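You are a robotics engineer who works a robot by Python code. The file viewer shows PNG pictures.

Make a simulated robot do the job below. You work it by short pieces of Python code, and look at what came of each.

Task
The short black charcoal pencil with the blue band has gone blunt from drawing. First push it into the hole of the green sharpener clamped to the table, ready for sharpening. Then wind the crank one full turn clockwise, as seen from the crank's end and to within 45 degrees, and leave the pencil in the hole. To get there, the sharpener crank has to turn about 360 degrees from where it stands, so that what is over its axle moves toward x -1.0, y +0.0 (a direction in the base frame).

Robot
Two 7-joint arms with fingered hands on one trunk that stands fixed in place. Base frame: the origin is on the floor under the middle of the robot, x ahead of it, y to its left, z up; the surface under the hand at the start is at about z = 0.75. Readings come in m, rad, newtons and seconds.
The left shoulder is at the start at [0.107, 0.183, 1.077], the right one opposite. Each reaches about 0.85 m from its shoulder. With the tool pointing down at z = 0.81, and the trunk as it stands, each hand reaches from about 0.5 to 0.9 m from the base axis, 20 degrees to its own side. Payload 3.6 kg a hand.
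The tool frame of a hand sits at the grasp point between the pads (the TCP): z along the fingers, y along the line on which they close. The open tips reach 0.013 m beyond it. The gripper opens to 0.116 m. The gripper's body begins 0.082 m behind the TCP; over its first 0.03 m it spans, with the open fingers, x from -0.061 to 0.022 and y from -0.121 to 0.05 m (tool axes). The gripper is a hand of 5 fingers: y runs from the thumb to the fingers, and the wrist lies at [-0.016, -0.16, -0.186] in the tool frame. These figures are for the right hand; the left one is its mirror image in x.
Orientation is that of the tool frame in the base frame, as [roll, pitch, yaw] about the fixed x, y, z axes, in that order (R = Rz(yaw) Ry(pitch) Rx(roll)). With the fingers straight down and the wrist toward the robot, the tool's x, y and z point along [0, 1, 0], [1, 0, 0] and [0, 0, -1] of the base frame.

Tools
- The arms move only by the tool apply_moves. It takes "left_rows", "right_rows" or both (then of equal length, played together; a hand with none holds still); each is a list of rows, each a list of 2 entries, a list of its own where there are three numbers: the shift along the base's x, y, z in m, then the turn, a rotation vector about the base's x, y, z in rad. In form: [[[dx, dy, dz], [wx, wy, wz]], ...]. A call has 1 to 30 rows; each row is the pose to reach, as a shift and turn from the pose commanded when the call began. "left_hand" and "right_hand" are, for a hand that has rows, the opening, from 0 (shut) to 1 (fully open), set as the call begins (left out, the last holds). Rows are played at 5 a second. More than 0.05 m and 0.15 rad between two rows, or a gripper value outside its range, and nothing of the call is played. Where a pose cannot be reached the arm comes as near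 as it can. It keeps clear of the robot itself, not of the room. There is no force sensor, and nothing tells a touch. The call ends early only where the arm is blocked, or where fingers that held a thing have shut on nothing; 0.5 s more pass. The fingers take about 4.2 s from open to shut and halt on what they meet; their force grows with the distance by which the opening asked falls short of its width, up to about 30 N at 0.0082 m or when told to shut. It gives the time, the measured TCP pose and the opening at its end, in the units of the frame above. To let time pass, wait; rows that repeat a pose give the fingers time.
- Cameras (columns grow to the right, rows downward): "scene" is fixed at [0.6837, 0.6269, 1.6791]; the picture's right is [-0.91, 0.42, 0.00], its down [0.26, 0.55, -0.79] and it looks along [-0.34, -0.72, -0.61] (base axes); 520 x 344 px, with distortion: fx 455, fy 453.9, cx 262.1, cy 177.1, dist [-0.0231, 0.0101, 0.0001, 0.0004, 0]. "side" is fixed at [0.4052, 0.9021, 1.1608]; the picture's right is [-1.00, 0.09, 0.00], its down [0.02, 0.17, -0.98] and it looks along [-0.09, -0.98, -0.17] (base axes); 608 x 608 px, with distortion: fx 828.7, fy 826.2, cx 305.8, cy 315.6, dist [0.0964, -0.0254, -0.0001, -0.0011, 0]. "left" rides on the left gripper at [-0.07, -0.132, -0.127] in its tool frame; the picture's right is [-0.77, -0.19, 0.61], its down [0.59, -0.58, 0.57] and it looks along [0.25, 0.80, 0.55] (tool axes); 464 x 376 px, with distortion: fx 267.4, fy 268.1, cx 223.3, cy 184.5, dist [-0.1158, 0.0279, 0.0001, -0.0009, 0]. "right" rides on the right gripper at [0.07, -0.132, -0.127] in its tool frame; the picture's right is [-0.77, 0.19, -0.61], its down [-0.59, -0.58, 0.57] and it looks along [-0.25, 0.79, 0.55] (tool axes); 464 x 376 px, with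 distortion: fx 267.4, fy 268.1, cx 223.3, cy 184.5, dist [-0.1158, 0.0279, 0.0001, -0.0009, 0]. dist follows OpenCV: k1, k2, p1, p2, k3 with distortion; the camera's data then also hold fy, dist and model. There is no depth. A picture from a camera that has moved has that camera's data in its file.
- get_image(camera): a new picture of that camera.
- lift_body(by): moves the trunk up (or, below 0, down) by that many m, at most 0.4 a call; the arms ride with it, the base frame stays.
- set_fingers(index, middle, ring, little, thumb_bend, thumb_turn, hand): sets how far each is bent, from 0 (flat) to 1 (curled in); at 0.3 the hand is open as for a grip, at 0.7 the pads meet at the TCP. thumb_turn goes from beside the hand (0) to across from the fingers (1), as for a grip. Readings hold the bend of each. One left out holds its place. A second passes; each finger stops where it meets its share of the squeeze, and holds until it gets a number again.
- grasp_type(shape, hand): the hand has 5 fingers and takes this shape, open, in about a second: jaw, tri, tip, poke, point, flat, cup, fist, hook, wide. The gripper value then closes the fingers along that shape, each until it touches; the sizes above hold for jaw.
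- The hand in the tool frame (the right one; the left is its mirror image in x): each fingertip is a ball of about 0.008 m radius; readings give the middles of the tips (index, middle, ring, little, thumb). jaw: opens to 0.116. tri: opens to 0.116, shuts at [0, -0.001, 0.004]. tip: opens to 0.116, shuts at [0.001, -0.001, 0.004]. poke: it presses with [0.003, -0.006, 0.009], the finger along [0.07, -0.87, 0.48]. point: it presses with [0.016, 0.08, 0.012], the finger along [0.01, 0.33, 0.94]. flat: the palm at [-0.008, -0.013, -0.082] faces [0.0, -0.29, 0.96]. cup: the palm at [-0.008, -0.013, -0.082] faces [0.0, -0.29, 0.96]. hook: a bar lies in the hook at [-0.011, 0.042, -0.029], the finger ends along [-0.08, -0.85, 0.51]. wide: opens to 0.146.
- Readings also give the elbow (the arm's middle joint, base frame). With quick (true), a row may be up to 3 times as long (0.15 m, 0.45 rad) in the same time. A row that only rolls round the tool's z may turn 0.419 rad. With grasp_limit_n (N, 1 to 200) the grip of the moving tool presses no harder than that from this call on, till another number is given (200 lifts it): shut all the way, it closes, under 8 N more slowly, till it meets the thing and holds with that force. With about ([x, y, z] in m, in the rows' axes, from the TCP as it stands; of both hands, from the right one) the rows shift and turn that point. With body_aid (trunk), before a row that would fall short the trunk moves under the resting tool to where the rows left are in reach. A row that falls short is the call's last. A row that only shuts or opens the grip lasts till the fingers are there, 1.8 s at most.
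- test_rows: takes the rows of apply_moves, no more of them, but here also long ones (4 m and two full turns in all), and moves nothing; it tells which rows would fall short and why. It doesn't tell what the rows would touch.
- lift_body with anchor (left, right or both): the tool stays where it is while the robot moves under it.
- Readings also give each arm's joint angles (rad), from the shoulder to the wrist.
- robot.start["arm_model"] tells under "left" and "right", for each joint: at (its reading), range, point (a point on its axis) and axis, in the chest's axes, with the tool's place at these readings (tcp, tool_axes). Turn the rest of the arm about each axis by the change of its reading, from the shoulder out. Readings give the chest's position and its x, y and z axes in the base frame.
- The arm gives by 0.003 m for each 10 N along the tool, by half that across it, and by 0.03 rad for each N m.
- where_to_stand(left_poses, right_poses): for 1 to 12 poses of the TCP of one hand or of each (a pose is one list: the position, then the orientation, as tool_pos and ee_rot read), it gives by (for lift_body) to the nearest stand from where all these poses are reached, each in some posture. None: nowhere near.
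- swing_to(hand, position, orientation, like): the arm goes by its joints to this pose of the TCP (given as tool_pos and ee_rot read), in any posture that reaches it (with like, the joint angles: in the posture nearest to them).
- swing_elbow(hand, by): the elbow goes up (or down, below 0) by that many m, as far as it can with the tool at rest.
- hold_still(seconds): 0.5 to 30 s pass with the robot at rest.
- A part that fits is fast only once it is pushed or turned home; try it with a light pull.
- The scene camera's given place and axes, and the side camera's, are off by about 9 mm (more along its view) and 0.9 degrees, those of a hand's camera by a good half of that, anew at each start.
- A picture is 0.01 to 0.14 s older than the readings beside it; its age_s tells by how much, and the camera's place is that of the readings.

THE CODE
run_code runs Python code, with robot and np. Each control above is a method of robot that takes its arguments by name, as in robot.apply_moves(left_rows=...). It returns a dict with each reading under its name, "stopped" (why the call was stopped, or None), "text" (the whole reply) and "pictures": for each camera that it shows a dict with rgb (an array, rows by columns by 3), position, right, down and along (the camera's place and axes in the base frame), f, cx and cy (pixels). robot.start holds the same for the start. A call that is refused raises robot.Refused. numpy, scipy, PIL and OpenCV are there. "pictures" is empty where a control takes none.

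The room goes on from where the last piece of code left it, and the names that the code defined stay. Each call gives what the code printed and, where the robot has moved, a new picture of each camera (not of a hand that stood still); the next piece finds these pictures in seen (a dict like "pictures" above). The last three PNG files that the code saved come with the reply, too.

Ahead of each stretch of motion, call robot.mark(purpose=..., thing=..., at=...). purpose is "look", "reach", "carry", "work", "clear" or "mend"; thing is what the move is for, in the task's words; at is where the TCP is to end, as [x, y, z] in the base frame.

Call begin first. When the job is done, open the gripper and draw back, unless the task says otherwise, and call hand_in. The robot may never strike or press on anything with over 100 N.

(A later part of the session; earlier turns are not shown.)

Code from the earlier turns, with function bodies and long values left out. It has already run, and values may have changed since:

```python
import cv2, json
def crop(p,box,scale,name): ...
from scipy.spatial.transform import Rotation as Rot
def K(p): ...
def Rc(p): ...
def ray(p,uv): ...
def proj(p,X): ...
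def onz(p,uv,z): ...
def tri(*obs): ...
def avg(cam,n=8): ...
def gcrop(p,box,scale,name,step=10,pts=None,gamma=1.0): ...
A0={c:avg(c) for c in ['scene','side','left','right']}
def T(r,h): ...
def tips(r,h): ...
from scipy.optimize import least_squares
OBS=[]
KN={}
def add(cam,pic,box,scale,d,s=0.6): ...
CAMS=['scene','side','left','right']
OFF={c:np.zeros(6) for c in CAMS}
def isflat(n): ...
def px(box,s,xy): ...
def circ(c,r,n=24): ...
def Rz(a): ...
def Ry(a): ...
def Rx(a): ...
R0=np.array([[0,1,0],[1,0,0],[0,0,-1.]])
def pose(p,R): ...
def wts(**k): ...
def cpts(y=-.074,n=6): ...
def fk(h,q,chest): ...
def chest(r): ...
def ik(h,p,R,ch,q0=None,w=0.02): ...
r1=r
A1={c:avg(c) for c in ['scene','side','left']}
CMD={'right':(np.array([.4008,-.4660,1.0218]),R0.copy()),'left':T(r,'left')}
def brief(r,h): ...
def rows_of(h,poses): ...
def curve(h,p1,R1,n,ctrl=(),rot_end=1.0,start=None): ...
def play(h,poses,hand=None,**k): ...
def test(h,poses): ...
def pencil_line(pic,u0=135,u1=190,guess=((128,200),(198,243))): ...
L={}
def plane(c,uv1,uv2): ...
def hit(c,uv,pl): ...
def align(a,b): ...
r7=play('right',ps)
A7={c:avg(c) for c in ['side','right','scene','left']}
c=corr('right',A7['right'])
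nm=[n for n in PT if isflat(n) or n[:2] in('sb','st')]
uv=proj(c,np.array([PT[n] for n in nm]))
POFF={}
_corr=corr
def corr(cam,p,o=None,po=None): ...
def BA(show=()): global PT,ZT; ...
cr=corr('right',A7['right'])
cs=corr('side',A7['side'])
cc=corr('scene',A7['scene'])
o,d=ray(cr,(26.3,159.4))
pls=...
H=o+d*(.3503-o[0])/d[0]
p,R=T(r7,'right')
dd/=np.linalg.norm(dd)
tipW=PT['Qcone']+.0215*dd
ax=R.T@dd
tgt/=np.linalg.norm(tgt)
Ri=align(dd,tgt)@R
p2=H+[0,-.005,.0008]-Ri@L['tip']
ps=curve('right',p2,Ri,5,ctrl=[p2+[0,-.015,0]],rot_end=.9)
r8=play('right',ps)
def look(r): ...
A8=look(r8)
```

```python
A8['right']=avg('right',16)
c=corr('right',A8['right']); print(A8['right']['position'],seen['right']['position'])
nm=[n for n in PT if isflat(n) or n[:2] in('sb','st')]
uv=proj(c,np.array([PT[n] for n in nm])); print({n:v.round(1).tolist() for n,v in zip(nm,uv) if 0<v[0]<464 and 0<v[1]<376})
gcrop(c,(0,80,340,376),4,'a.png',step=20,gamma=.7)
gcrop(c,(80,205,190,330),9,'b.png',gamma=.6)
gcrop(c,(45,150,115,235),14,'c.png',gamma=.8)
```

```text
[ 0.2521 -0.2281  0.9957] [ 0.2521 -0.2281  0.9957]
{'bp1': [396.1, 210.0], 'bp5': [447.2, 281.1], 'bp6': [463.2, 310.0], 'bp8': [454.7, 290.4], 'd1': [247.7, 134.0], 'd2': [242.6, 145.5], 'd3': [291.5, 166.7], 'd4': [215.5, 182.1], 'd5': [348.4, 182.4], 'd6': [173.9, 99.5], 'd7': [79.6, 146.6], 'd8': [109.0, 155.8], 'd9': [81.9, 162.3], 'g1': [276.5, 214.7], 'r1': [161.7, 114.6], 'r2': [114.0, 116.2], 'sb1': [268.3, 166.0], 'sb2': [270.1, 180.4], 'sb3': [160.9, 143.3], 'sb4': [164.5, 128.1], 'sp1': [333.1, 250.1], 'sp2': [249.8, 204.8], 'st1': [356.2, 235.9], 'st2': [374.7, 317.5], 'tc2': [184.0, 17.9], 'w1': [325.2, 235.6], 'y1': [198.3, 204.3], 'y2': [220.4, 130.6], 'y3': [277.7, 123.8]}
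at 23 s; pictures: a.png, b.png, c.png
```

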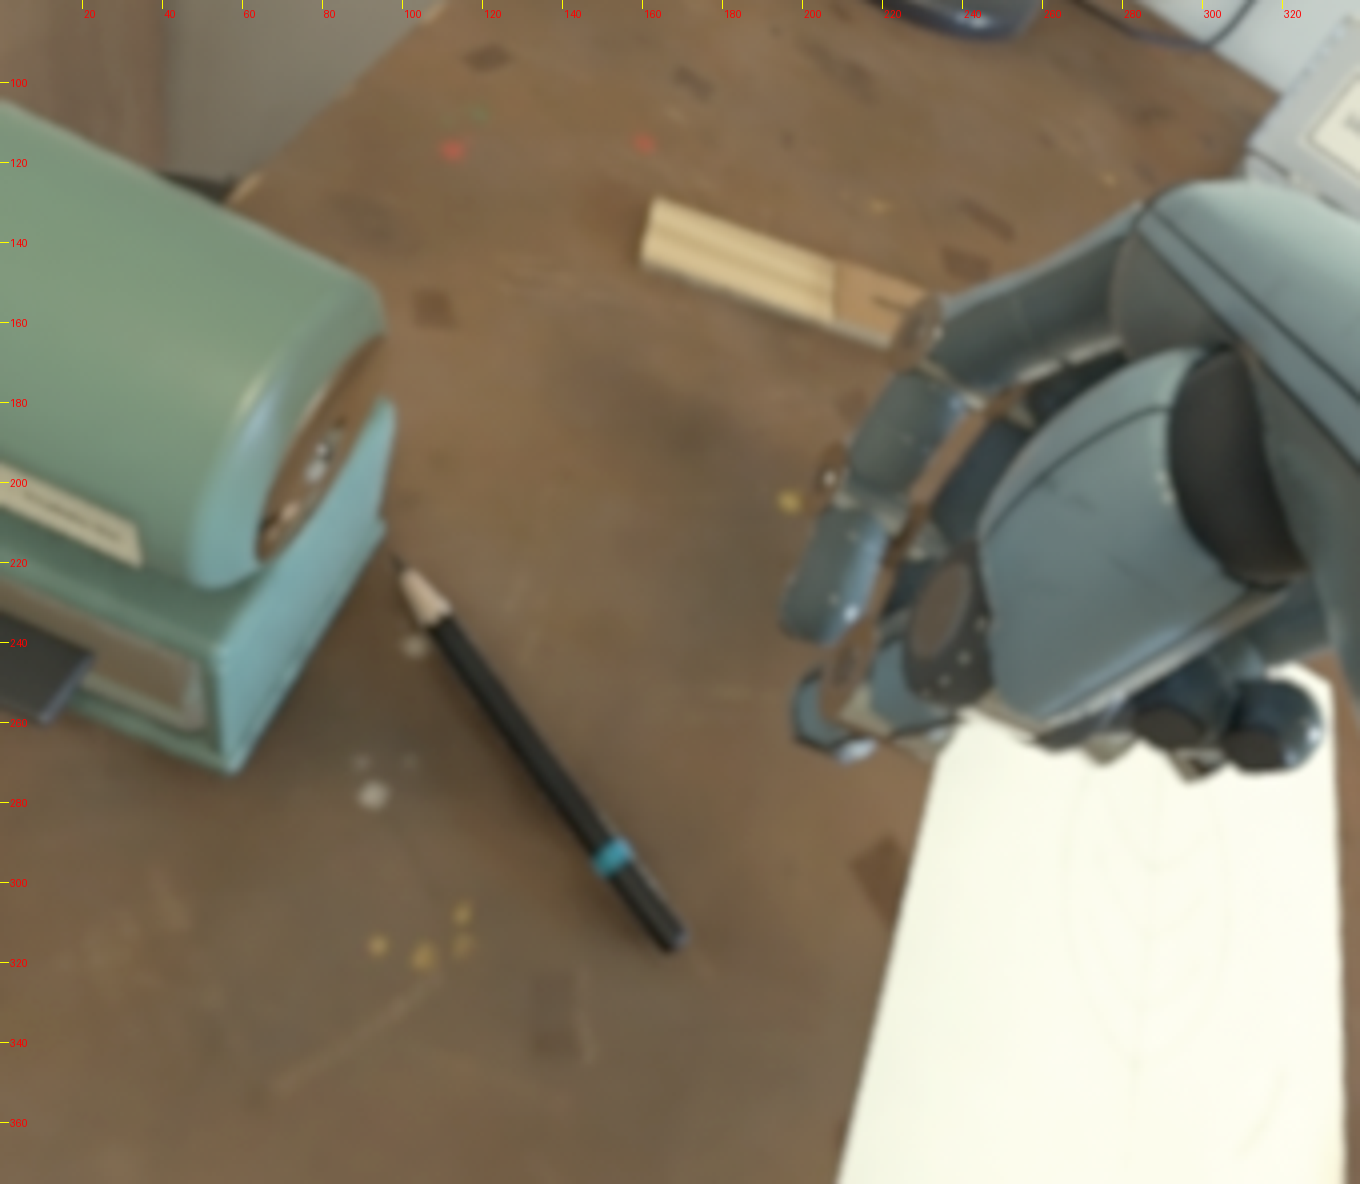

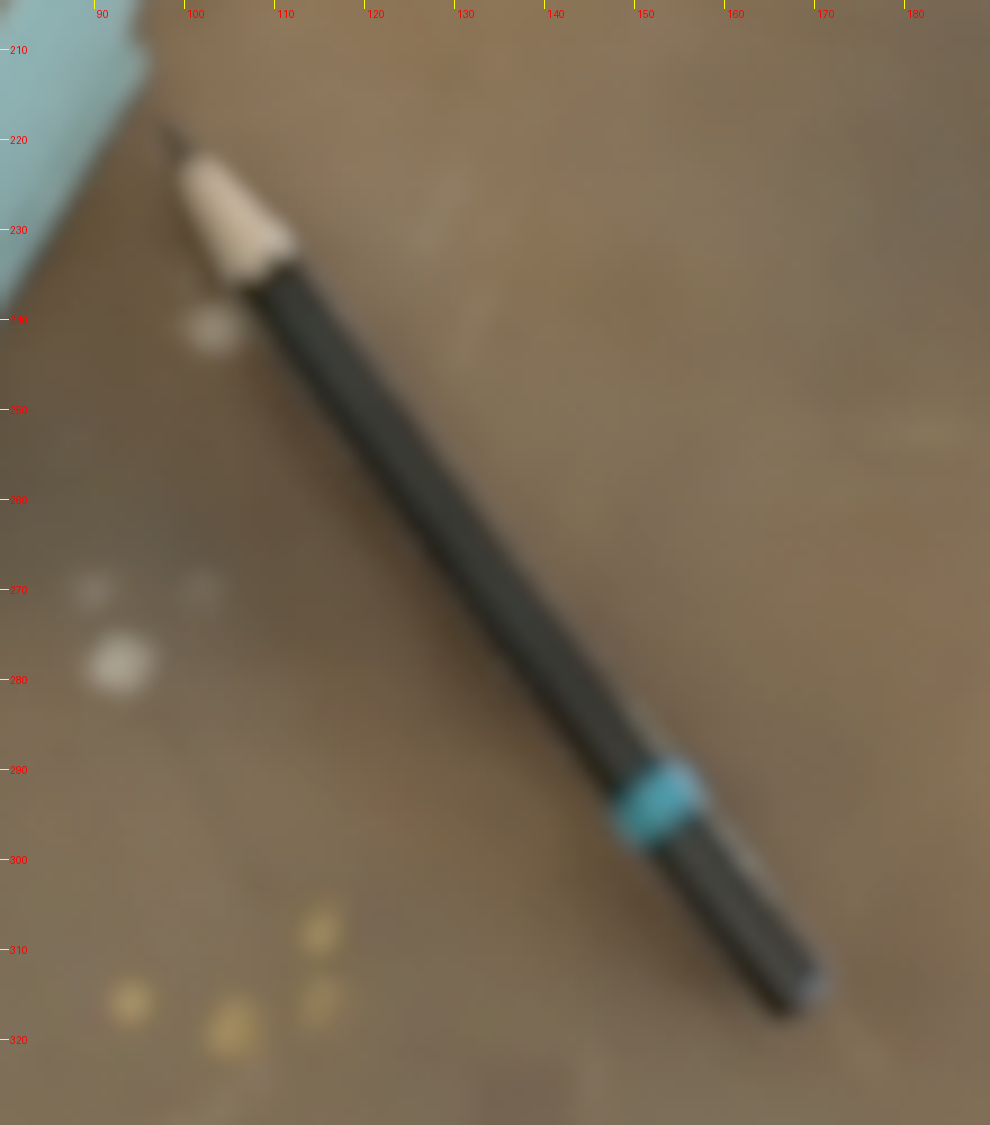

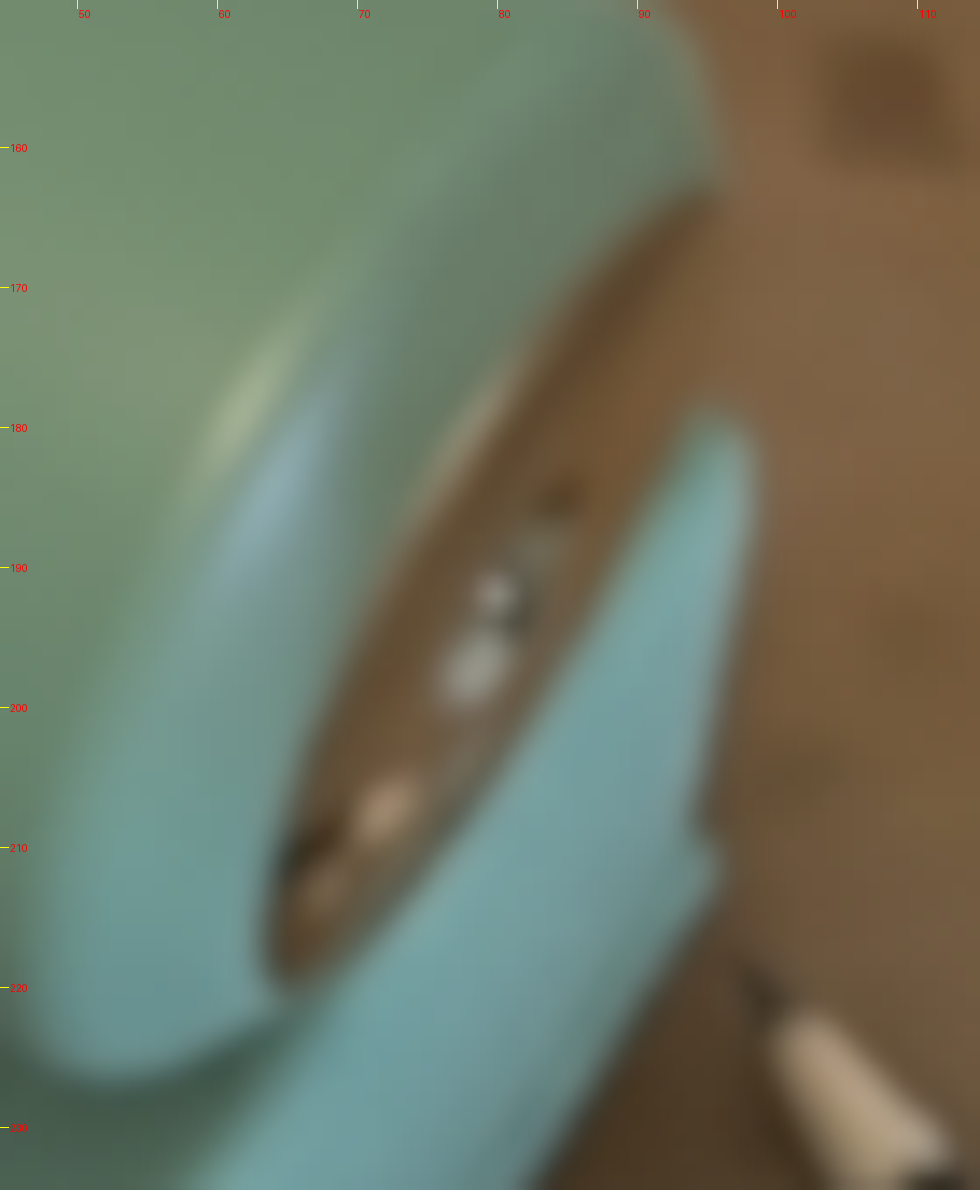

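```python
add('right',A8['right'],(0,80),4,dict(r2=(453,150),r1=(643,144),d6=(692,83),d8=(433,308),y2=(878,208),y3=(1108,180),d1=(988,221),d2=(965,265),y1=(789,502),sb4=(655,197),sb3=(640,257),w2=(373,795),w3=(414,645),y4=(378,945),y5=(423,957),y6=(462,914),w4=(361,763)))
add('right',A7['right'],(0,60),4,dict(w2=(129,759),w3=(205,619),y4=(104,908),y5=(149,926),y6=(199,890),w4=(124,725)))
add('right',A7['right'],(0,110),14,dict(Hole=(376,698)))
add('right',A8['right'],(45,150),14,dict(Hole=(510,600)))
BA()
cr=corr('right',A8['right'])
Q={n:onz(cr,px((80,205),9,xy),ZT+.0038) for n,xy in dict(tip=(158,118),cone=(270,272),band=(660,802),end=(805,993)).items()}
print(Q, np.linalg.norm(Q['tip']-Q['end']))
u=Q['cone']-Q['end'];u/=np.linalg.norm(u);ang=np.degrees(np.arctan2(u[1],u[0]));print(ang)
print(onz(corr('scene',A8['scene']),px((195,175),11,(462,540)),ZT+.0038))
print({k:v.round(4) for k,v in POFF.items()})
Rg3=Rz(ang-90)@R0@Ry(1.5)
pg3=Q['end']+.026*u; pg3[2]=.763
print(pg3,ik('right',pg3,Rg3,chest(r8),np.array(r8['right_joint angles'])))
CMD['right']=(T(r8,'right')[0],CMD['right'][1])
ps=curve('right',pg3+[0,0,.012],Rg3,7,ctrl=[pg3+[0,0,.04]],rot_end=.85)
test('right',ps+[(pg3,Rg3)])
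```

```text
scene rms 0.26 []
right rms 0.16 []
left rms 0.2 []
side rms 0.34 [('LL0', array([-1.6,  0.6]))]
right rms 0.15 []
side rms 0.35 []
right rms 0.11 []
side rms 0.14 []
scene rms 0.12 []
right rms 0.12 []
ZT 0.748854984389163 0.001151218993348176
{'scene': array([ 0.0006,  0.0038, -0.0084, -0.0015, -0.014 , -0.011 ]), 'side': array([-0.0009, -0.0027,  0.005 , -0.0004, -0.0077, -0.0008]), 'left': array([0.0009, 0.0024, 0.0032, 0.0086, 0.0023, 0.0022]), 'right': array([ 0.0042, -0.0001, -0.0044, -0.0014,  0.0008,  0.0005])}
B1 [ 0.3801 -0.1077  0.8068] [0.0011 0.0032 0.0018]
B2 [ 0.3195 -0.1055  0.8076] [0.0012 0.0033 0.0018]
Hole [ 0.3505 -0.1867  0.8294] [0.0029 0.002  0.005 ]
Hub [ 0.3503 -0.0953  0.8314] [0.0012 0.0032 0.0017]
Knob [ 0.3506 -0.0677  0.7969] [0.0012 0.0031 0.0018]
Pband [ 0.3551 -0.7433  0.7526] [0.0011 0.0023 0.002 ]
Pcone [ 0.4181 -0.7139  0.7528] [0.0012 0.0019 0.0018]
Pend [ 0.3328 -0.7512  0.7526] [0.0015 0.0069 0.0027]
Ptip [ 0.4378 -0.7061  0.7526] [0.0012 0.0018 0.0018]
Qcone [ 0.3493 -0.2588  0.8415] [0.0009 0.0012 0.0011]
Qtip [ 0.3473 -0.2377  0.8387] [0.0017 0.0013 0.0028]
tc [ 0.231  -0.0991  0.7488] [0.0014 0.0023 0.0012]
tc2 [ 0.9438 -0.1038  0.7488] [0.0039 0.0026 0.0013]
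tc3 [ 0.2295 -1.5952  0.7489] [0.0028 0.0095 0.0013]
{'tip': array([ 0.3777, -0.1933,  0.7527]), 'cone': array([ 0.3667, -0.2115,  0.7527]), 'band': array([ 0.3305, -0.27  ,  0.7527]), 'end': array([ 0.318 , -0.2901,  0.7527])} 0.1137195094590828
58.185295726787736
[ 0.3189 -0.2873  0.7527]
{139775597110464: array([-0.0001, -0.    , -0.0004, -0.0001,  0.0009,  0.0006]), 139775597111936: array([0.    , 0.0001, 0.0001, 0.0011, 0.0004, 0.0004]), 139775597115136: array([-0.0002,  0.0004,  0.0002,  0.0013,  0.0008,  0.0007]), 139775690006528: array([ 0.    , -0.0002,  0.0001, -0.0003,  0.0001, -0.0011]), 139775585370240: array([ 0.0004, -0.0001, -0.    , -0.0011, -0.0019, -0.0001])}
[ 0.3317 -0.268   0.763 ] (array([-0.3556,  0.516 , -0.4457,  2.0922, -0.5161, -1.1275,  1.2894]), np.float64(6.228679517742263e-06), np.float64(0.4210276504220154), array([-0.0685, -0.3327,  0.9994]))
every row is in reach
right fingertips at the last pose, as now bent (base frame): [[0.338, -0.261, 0.76], [0.329, -0.277, 0.76], [0.296, -0.276, 0.816], [0.287, -0.284, 0.824], [0.319, -0.259, 0.76]]
at 23 s; pictures: scene, side
```

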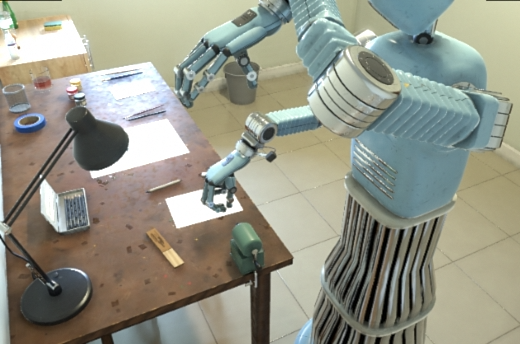

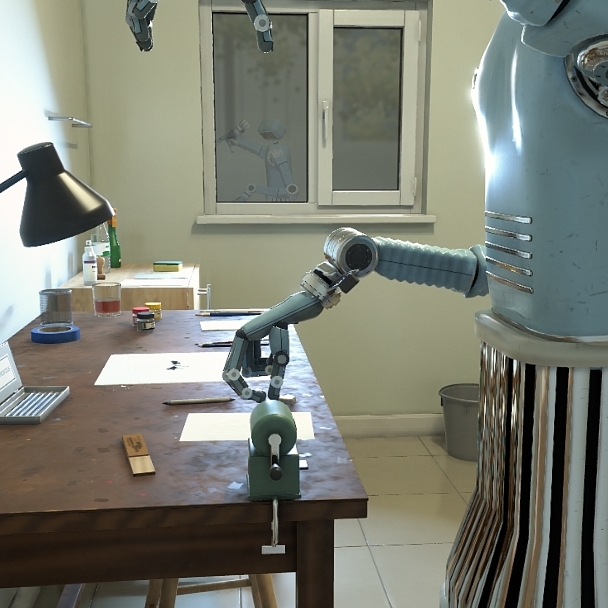

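```python
for nm_,A,rr in [('a.png',A7,r7),('b.png',A8,r8)]:
    c=corr('side',A['side']); t=tips(rr,'right'); m=[circ(t[0],.008,20),circ(t[4],.008,20)]
    if A is A7:
        p,R=T(rr,'right'); m.append(circ(p+R@(L['end']+ax*.028),.0038,12))
    gcrop(c,(225,355,290,410),16,nm_,gamma=.5,pts=proj(c,np.vstack(m)))
c=corr('side',A1['side']); t=tips(r1,'right')
gcrop(c,(170,200,290,275),9,'c.png',gamma=.6,pts=proj(c,np.vstack([circ(t[0],.008,20),circ(t[4],.008,20),circ(t[2],.008,20)])))
```

```text
at 23 s; pictures: a.png, b.png, c.png
```

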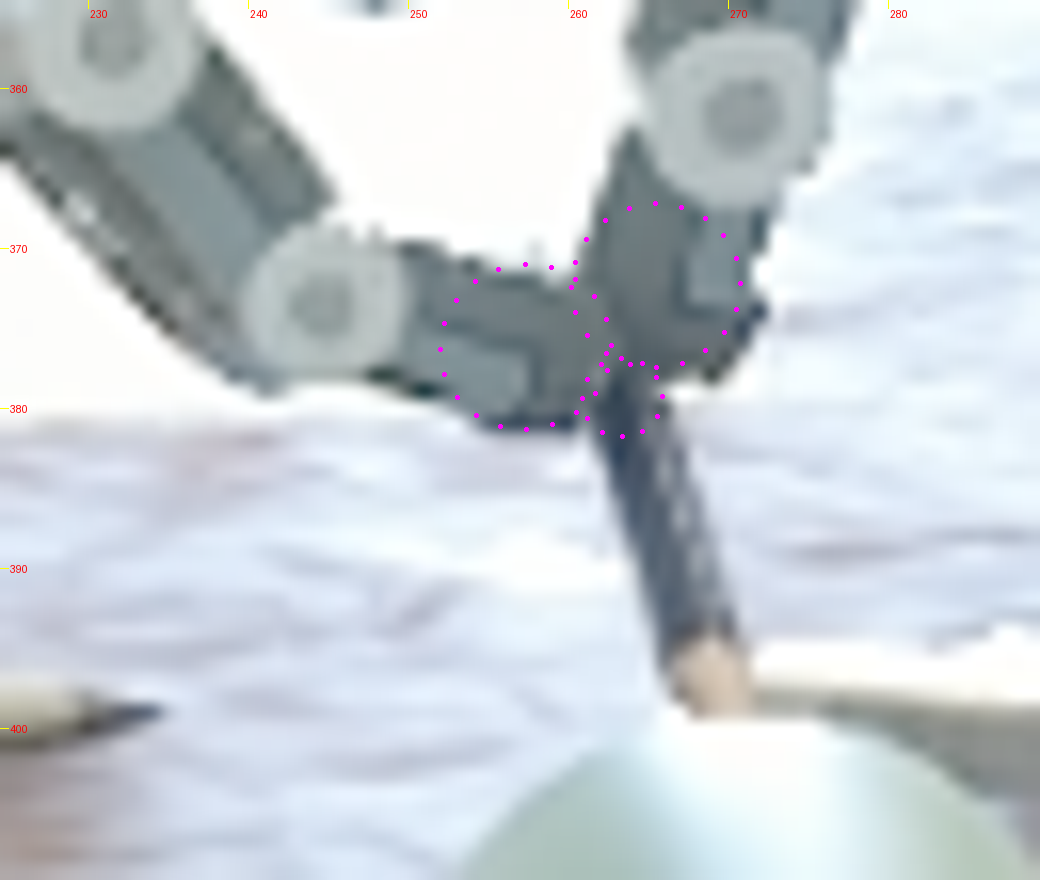

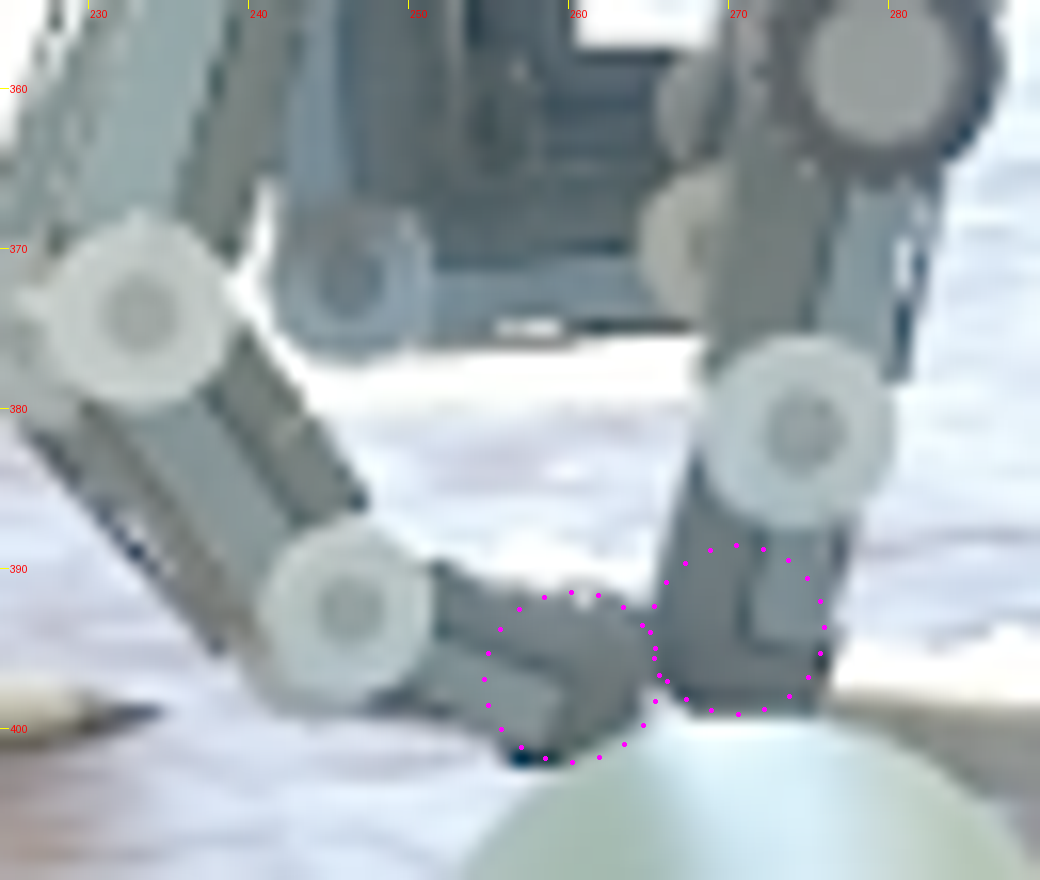

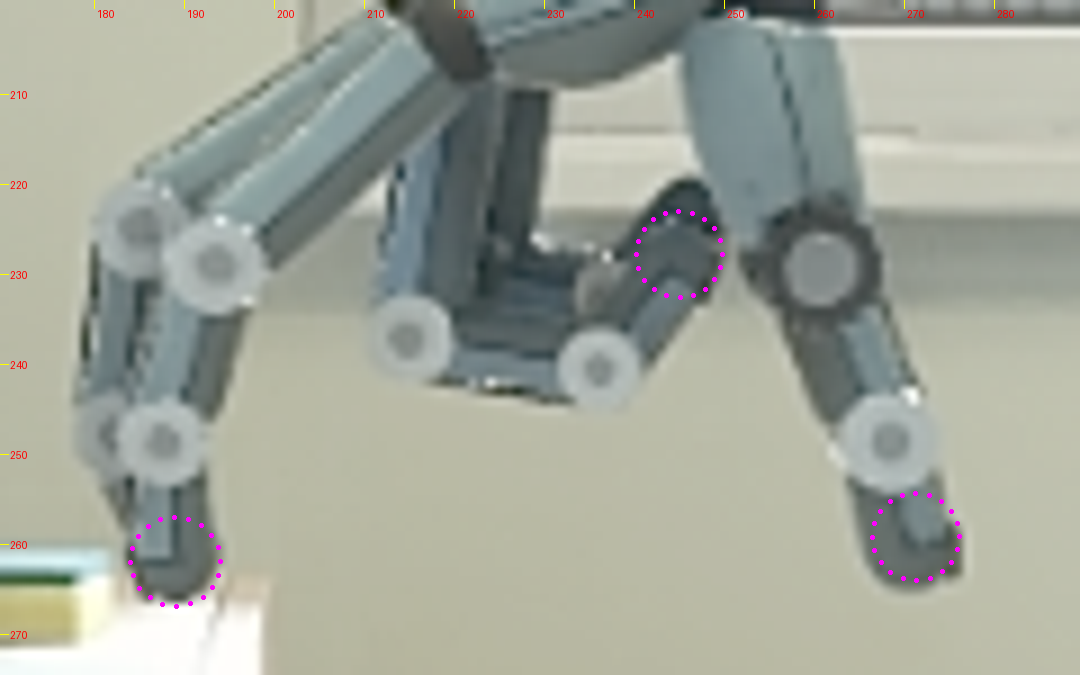

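```python
pg3=Q['end']+.026*u+.0012*Rg3[:,1]; pg3[2]=.763
robot.mark(purpose='mend',thing='short black charcoal pencil with the blue band',at=[float(v) for v in pg3])
ps=curve('right',pg3+[0,0,.006],Rg3,8,ctrl=[pg3+[0,0,.04]],rot_end=.85)
r9=play('right',ps,hand=.16)
def lookg(r):
    A={c:avg(c) for c in ['side','right','scene']}
    t=tips(r,'right'); print(t[[0,1,4]])
    mod=np.vstack([t[[0,1,4]],[Q[n] for n in Q],[PT[n] for n in('w2','y4','y5','y1')]])
    c=corr('right',A['right']); gcrop(c,(90,150,270,330),6,'a.png',step=20,gamma=.55,pts=proj(c,mod))
    c=corr('side',A['side']); gcrop(c,(250,410,320,480),11,'b.png',gamma=.6,pts=proj(c,mod))
    c=corr('scene',A['scene']); gcrop(c,(205,185,265,245),14,'c.png',gamma=.7,pts=proj(c,mod))
    return A
A9=lookg(r9)
```

```text
t 24.8 stopped None
  tool_pos [0.3325, -0.2674, 0.7703]
  ee_rot [3.138, -0.022, 1.012]
  opening 0.017
  bend [0.63, 0.64, 0.95, 0.96, 0.65, 1.0]
  fingertips [[0.01, 0.0166, 0.0047], [-0.009, 0.0168, 0.0039], [-0.0257, -0.0266, -0.0509], [-0.0359, -0.0292, -0.0598], [0.0, -0.0186, 0.0025]]
  joint angles [-0.469, 0.14, -0.18, 2.103, -0.508, -0.937, 0.853]
  elbow [-0.1023, -0.2231, 0.9815]
  err [-0.0002  0.0012  0.0013] [-0.005 -0.001 -0.004] chest [0.014, -0.0012, 1.2631]
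[[ 0.3519 -0.2676  0.7659]
 [ 0.342  -0.2839  0.7663]
 [ 0.3168 -0.2575  0.7677]]
at 25 s; pictures: scene, right, side, a.png, b.png, c.png
```

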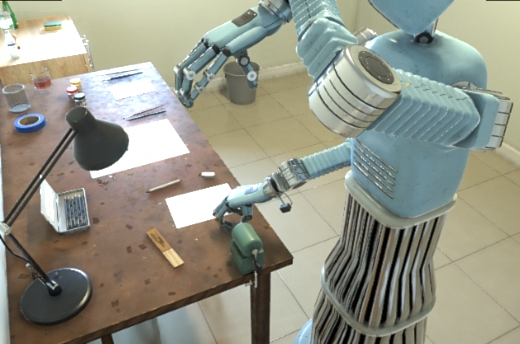

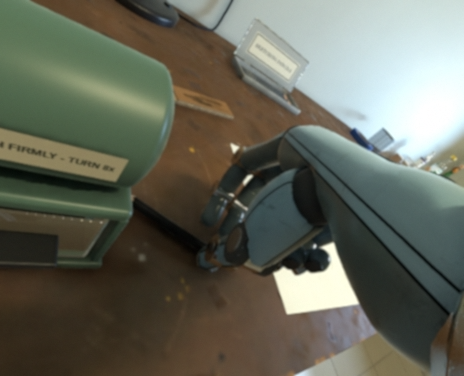

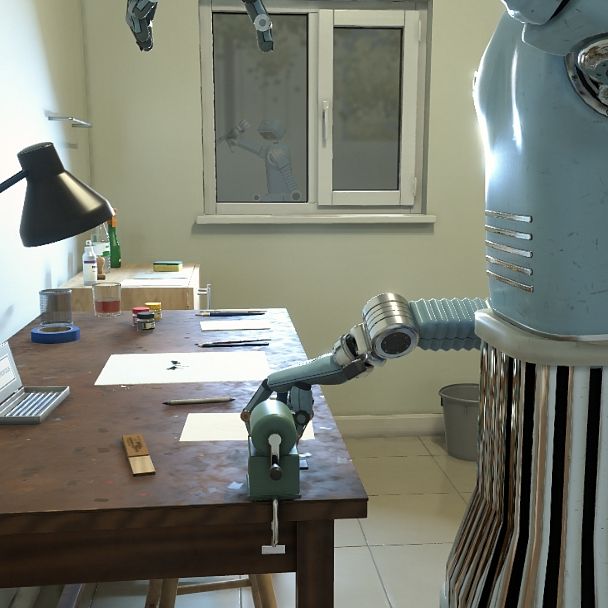

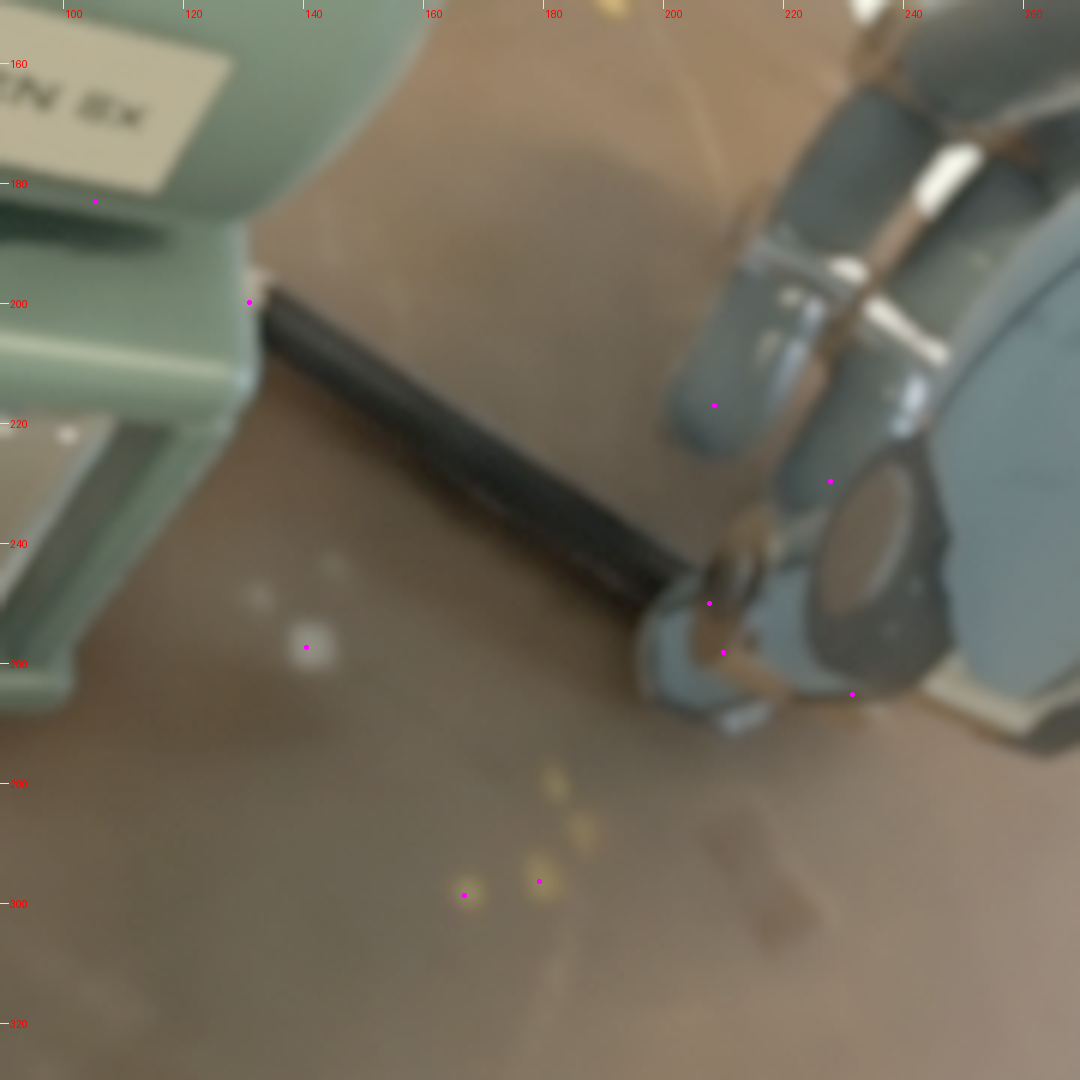

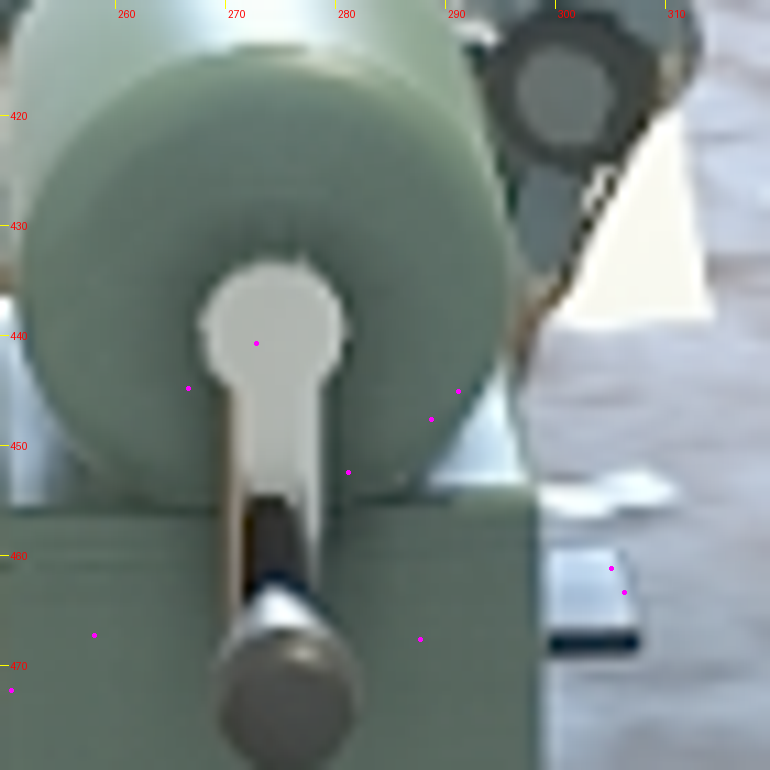

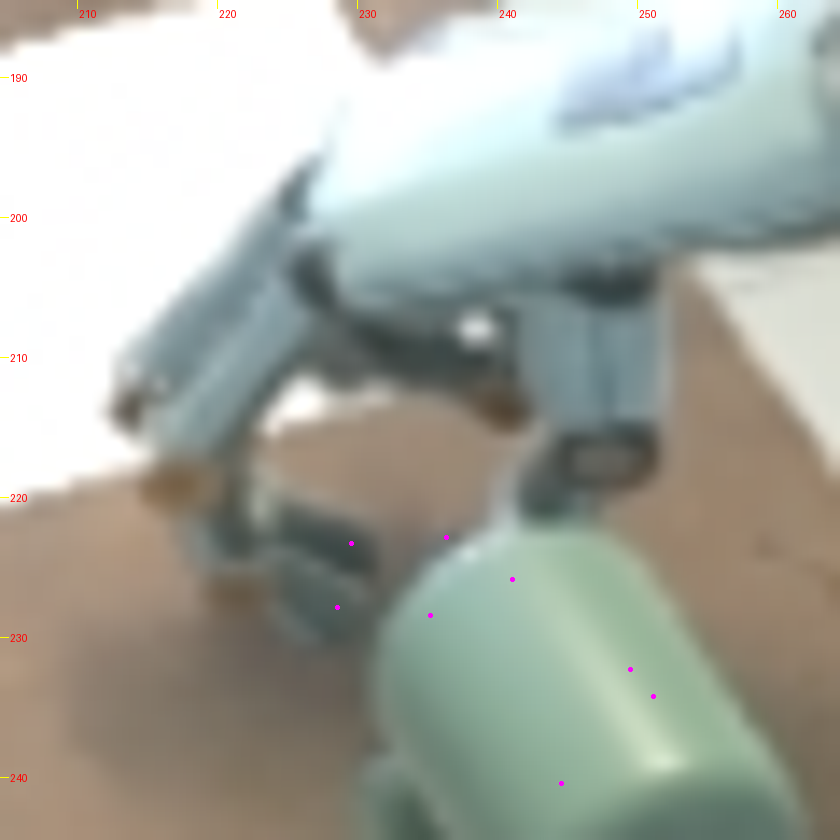

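```python
p,R=T(r9,'right'); print([ (R.T@(Q[n]-p)).round(4) for n in Q])
CMD['right']=(p,CMD['right'][1])
pg4=np.array([.3326,-.2682,.7598])
robot.mark(purpose='mend',thing='short black charcoal pencil with the blue band',at=[float(v) for v in pg4])
r10=play('right',curve('right',pg4,Rg3,3))
A10=lookg(r10)
```

```text
[array([ 0.0864, -0.001 ,  0.0195]), array([ 0.0651, -0.0007,  0.0191]), array([-0.0036, -0.0004,  0.0176]), array([-0.0273, -0.0003,  0.017 ])]
t 25.8 stopped None
  tool_pos [0.3337, -0.2674, 0.763]
  ee_rot [-3.141, -0.027, 1.013]
  opening 0.017
  bend [0.63, 0.64, 0.95, 0.96, 0.65, 1.0]
  fingertips [[0.01, 0.0166, 0.0047], [-0.009, 0.0168, 0.0039], [-0.0257, -0.0266, -0.0509], [-0.0359, -0.0292, -0.0598], [0.0, -0.0186, 0.0025]]
  joint angles [-0.449, 0.227, -0.232, 2.077, -0.518, -0.962, 0.963]
  elbow [-0.0983, -0.2497, 0.9825]
  err [0.0011 0.0008 0.0032] [ 0.001  0.    -0.003] chest [0.0138, 0.0006, 1.2647]
[[ 0.3531 -0.2676  0.7586]
 [ 0.3432 -0.2838  0.7588]
 [ 0.318  -0.2575  0.7605]]
at 26 s; pictures: scene, right, side, a.png, b.png, c.png
```

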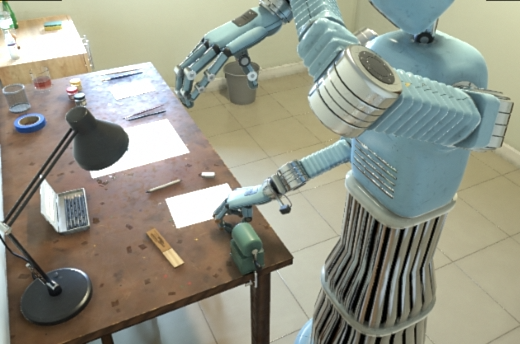

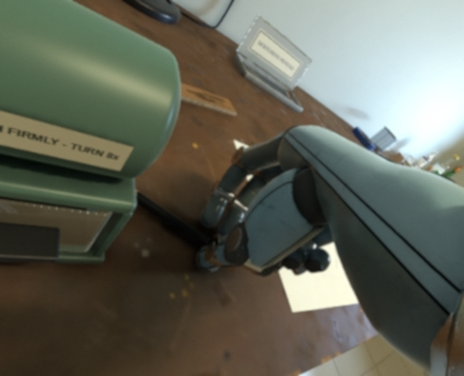

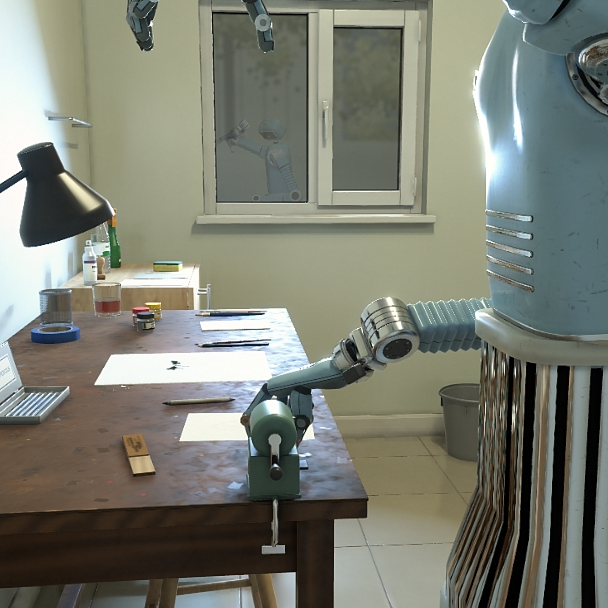

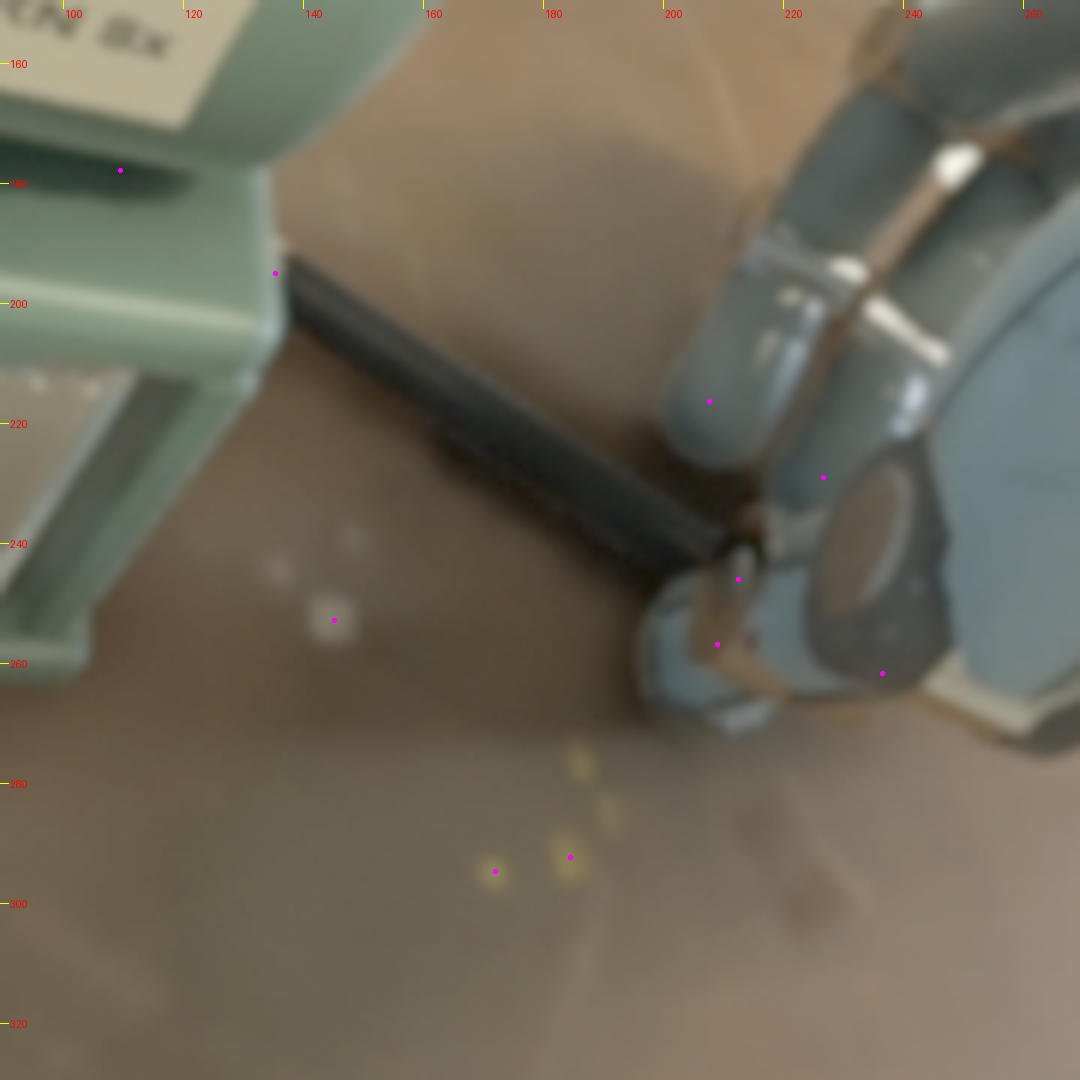

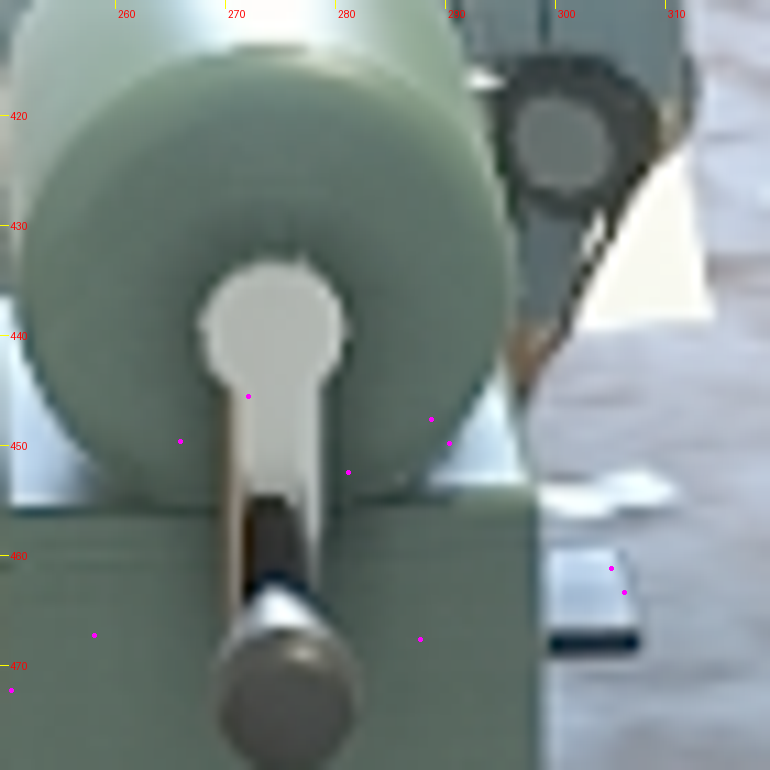

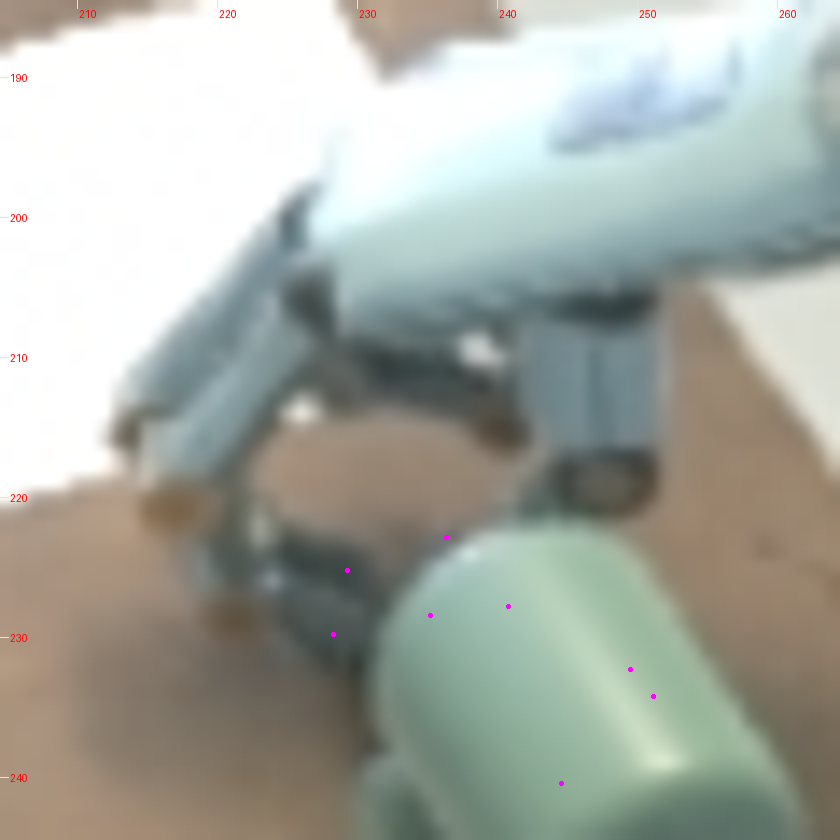

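```python
def flow(a,b,box):
    x0,y0,x1,y1=box
    f=lambda p:cv2.GaussianBlur(np.log(p['rgb'].astype(np.float32).mean(2)+8),(0,0),.7)
    A_,B_=f(a),f(b); W=np.eye(2,3,dtype=np.float32); W[:,2]=[x0,y0]
    try:
        cc_,W=cv2.findTransformECC(A_[y0:y1,x0:x1],B_,W,cv2.MOTION_TRANSLATION,(3,100,1e-6),None,1); return (W[:,2]-[x0,y0]).round(2),round(cc_,3)
    except Exception as e: return None
for n,b in dict(index_dist=(212,195,228,214),index_mid=(220,168,238,192),middle=(228,197,246,222),thumb_tip=(198,252,222,270),thumb_j=(224,222,246,255),palm=(290,130,360,170)).items():
    print(n,flow(A9['right'],A10['right'],b))
print(r10['text'])
a=np.hstack([A9['right']['rgb'][185:285,185:255],A10['right']['rgb'][185:285,185:255]])
gcrop({'rgb':a},(0,0,140,100),9,'a.png',gamma=.5)
```

```text
index_dist (array([-0.52, -0.21]), 0.916)
index_mid (array([-0.01, -0.05]), 0.998)
middle (array([-0.05, -0.05]), 0.998)
thumb_tip (array([ 0.32, -0.34]), 0.928)
thumb_j (array([0.08, 0.05]), 0.977)
palm (array([0.91, 0.11]), 0.984)
t: 25.8
left_tool_pos: [0.4242, -0.08, 1.3058]
left_ee_rot: [-3.141, -0.001, 1.57]
left_opening: 0.1158
left_shape: jaw
left_bend: [0.3, 0.3, 0.3, 0.3, 0.3, 0.98]
left_fingertips: [[-0.0086, 0.066, 0.0041], [0.01, 0.0661, 0.0042], [0.0281, 0.0655, -0.0001], [0.044, 0.0663, -0.0196], [-0.0001, -0.067, 0.0037]]
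left_joint angles: [1.929, 0.559, -0.904, 1.951, 1.22, -2.007, 1.637]
left_elbow: [0.3396, 0.2017, 1.4115]
right_tool_pos: [0.3337, -0.2674, 0.763]
right_ee_rot: [-3.141, -0.027, 1.013]
right_opening: 0.017
right_shape: tri
right_bend: [0.63, 0.64, 0.95, 0.96, 0.65, 1.0]
right_fingertips: [[0.01, 0.0166, 0.0047], [-0.009, 0.0168, 0.0039], [-0.0257, -0.0266, -0.0509], [-0.0359, -0.0292, -0.0598], [0.0, -0.0186, 0.0025]]
right_joint angles: [-0.449, 0.227, -0.232, 2.077, -0.518, -0.962, 0.963]
right_elbow: [-0.0983, -0.2497, 0.9825]
right joints allow a turn about the tool's z of: [0.349, -6.109]
trunk travel left (down, up): [-0.457, 0.306]
chest position: [0.0138, 0.0006, 1.2647]
chest axes: [[0.9989, 0.0, -0.0472], [0.0, 1.0, -0.0003], [0.0472, 0.0003, 0.9989]]
at 26 s; pictures: a.png
```

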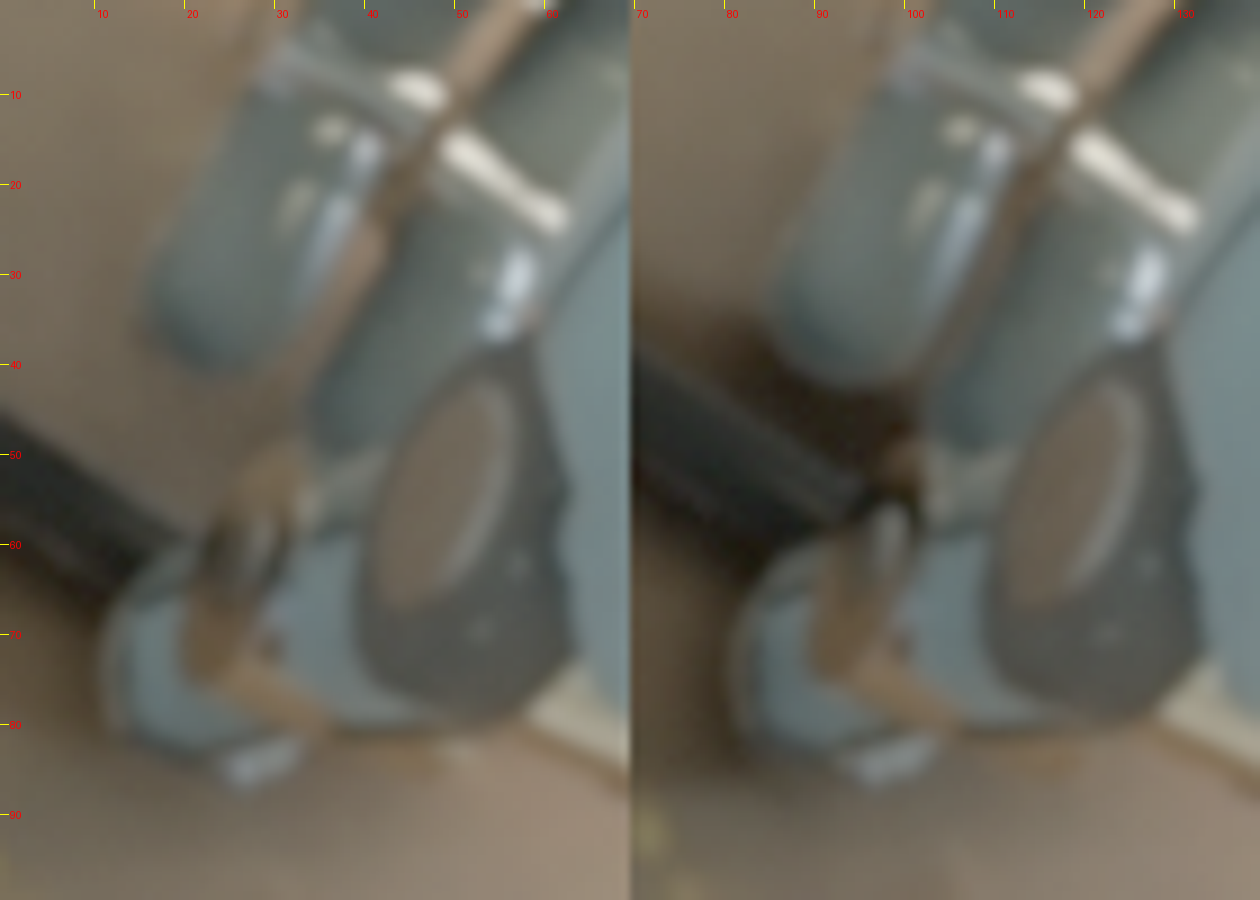

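```python
Rg4=Rot.from_rotvec(u*np.radians(-1.5)).as_matrix()@Rg3
pg5=pg4+[-.0005,0,-.002]
print((Rg4@np.array([0,-.0186,.0025]))[2],(Rg3@np.array([0,-.0186,.0025]))[2])
r11=play('right',[(pg5,Rg4)])
A11=lookg(r11)
for n,b in dict(index_dist=(212,195,228,214),index_mid=(220,168,238,192),middle=(228,197,246,222),thumb_tip=(198,252,222,270),thumb_j=(224,222,246,255),spot=(135,243,155,262),label=(60,135,130,175)).items():
    print(n,flow(A10['right'],A11['right'],b))
```

```text
-0.002985178156969658 -0.002499143312438893
t 26.5 stopped None
  tool_pos [0.3341, -0.2675, 0.7644]
  ee_rot [3.114, -0.025, 1.017]
  opening 0.0166
  bend [0.63, 0.64, 0.95, 0.96, 0.65, 1.0]
  fingertips [[0.01, 0.0166, 0.0047], [-0.009, 0.0168, 0.0039], [-0.0257, -0.0266, -0.0509], [-0.0359, -0.0292, -0.0598], [-0.001, -0.0177, 0.004]]
  joint angles [-0.457, 0.216, -0.237, 2.07, -0.559, -0.932, 0.983]
  elbow [-0.1017, -0.2469, 0.981]
  err [0.002  0.0007 0.0066] [-0.002 -0.001  0.001] chest [0.0136, 0.0008, 1.2647]
[[ 0.3536 -0.2677  0.7604]
 [ 0.3438 -0.284   0.7607]
 [ 0.3187 -0.259   0.7599]]
index_dist (array([ 0.15, -0.15]), 0.979)
index_mid (array([-0.25,  0.32]), 0.996)
middle (array([ 0.01, -0.03]), 0.997)
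thumb_tip (array([0.76, 1.05]), 0.955)
thumb_j (array([0.38, 0.13]), 0.97)
spot (array([1.05, 1.52]), 0.996)
label (array([ 5.27, -2.1 ]), 0.987)
at 26 s; pictures: scene, side, a.png, b.png, c.png
```

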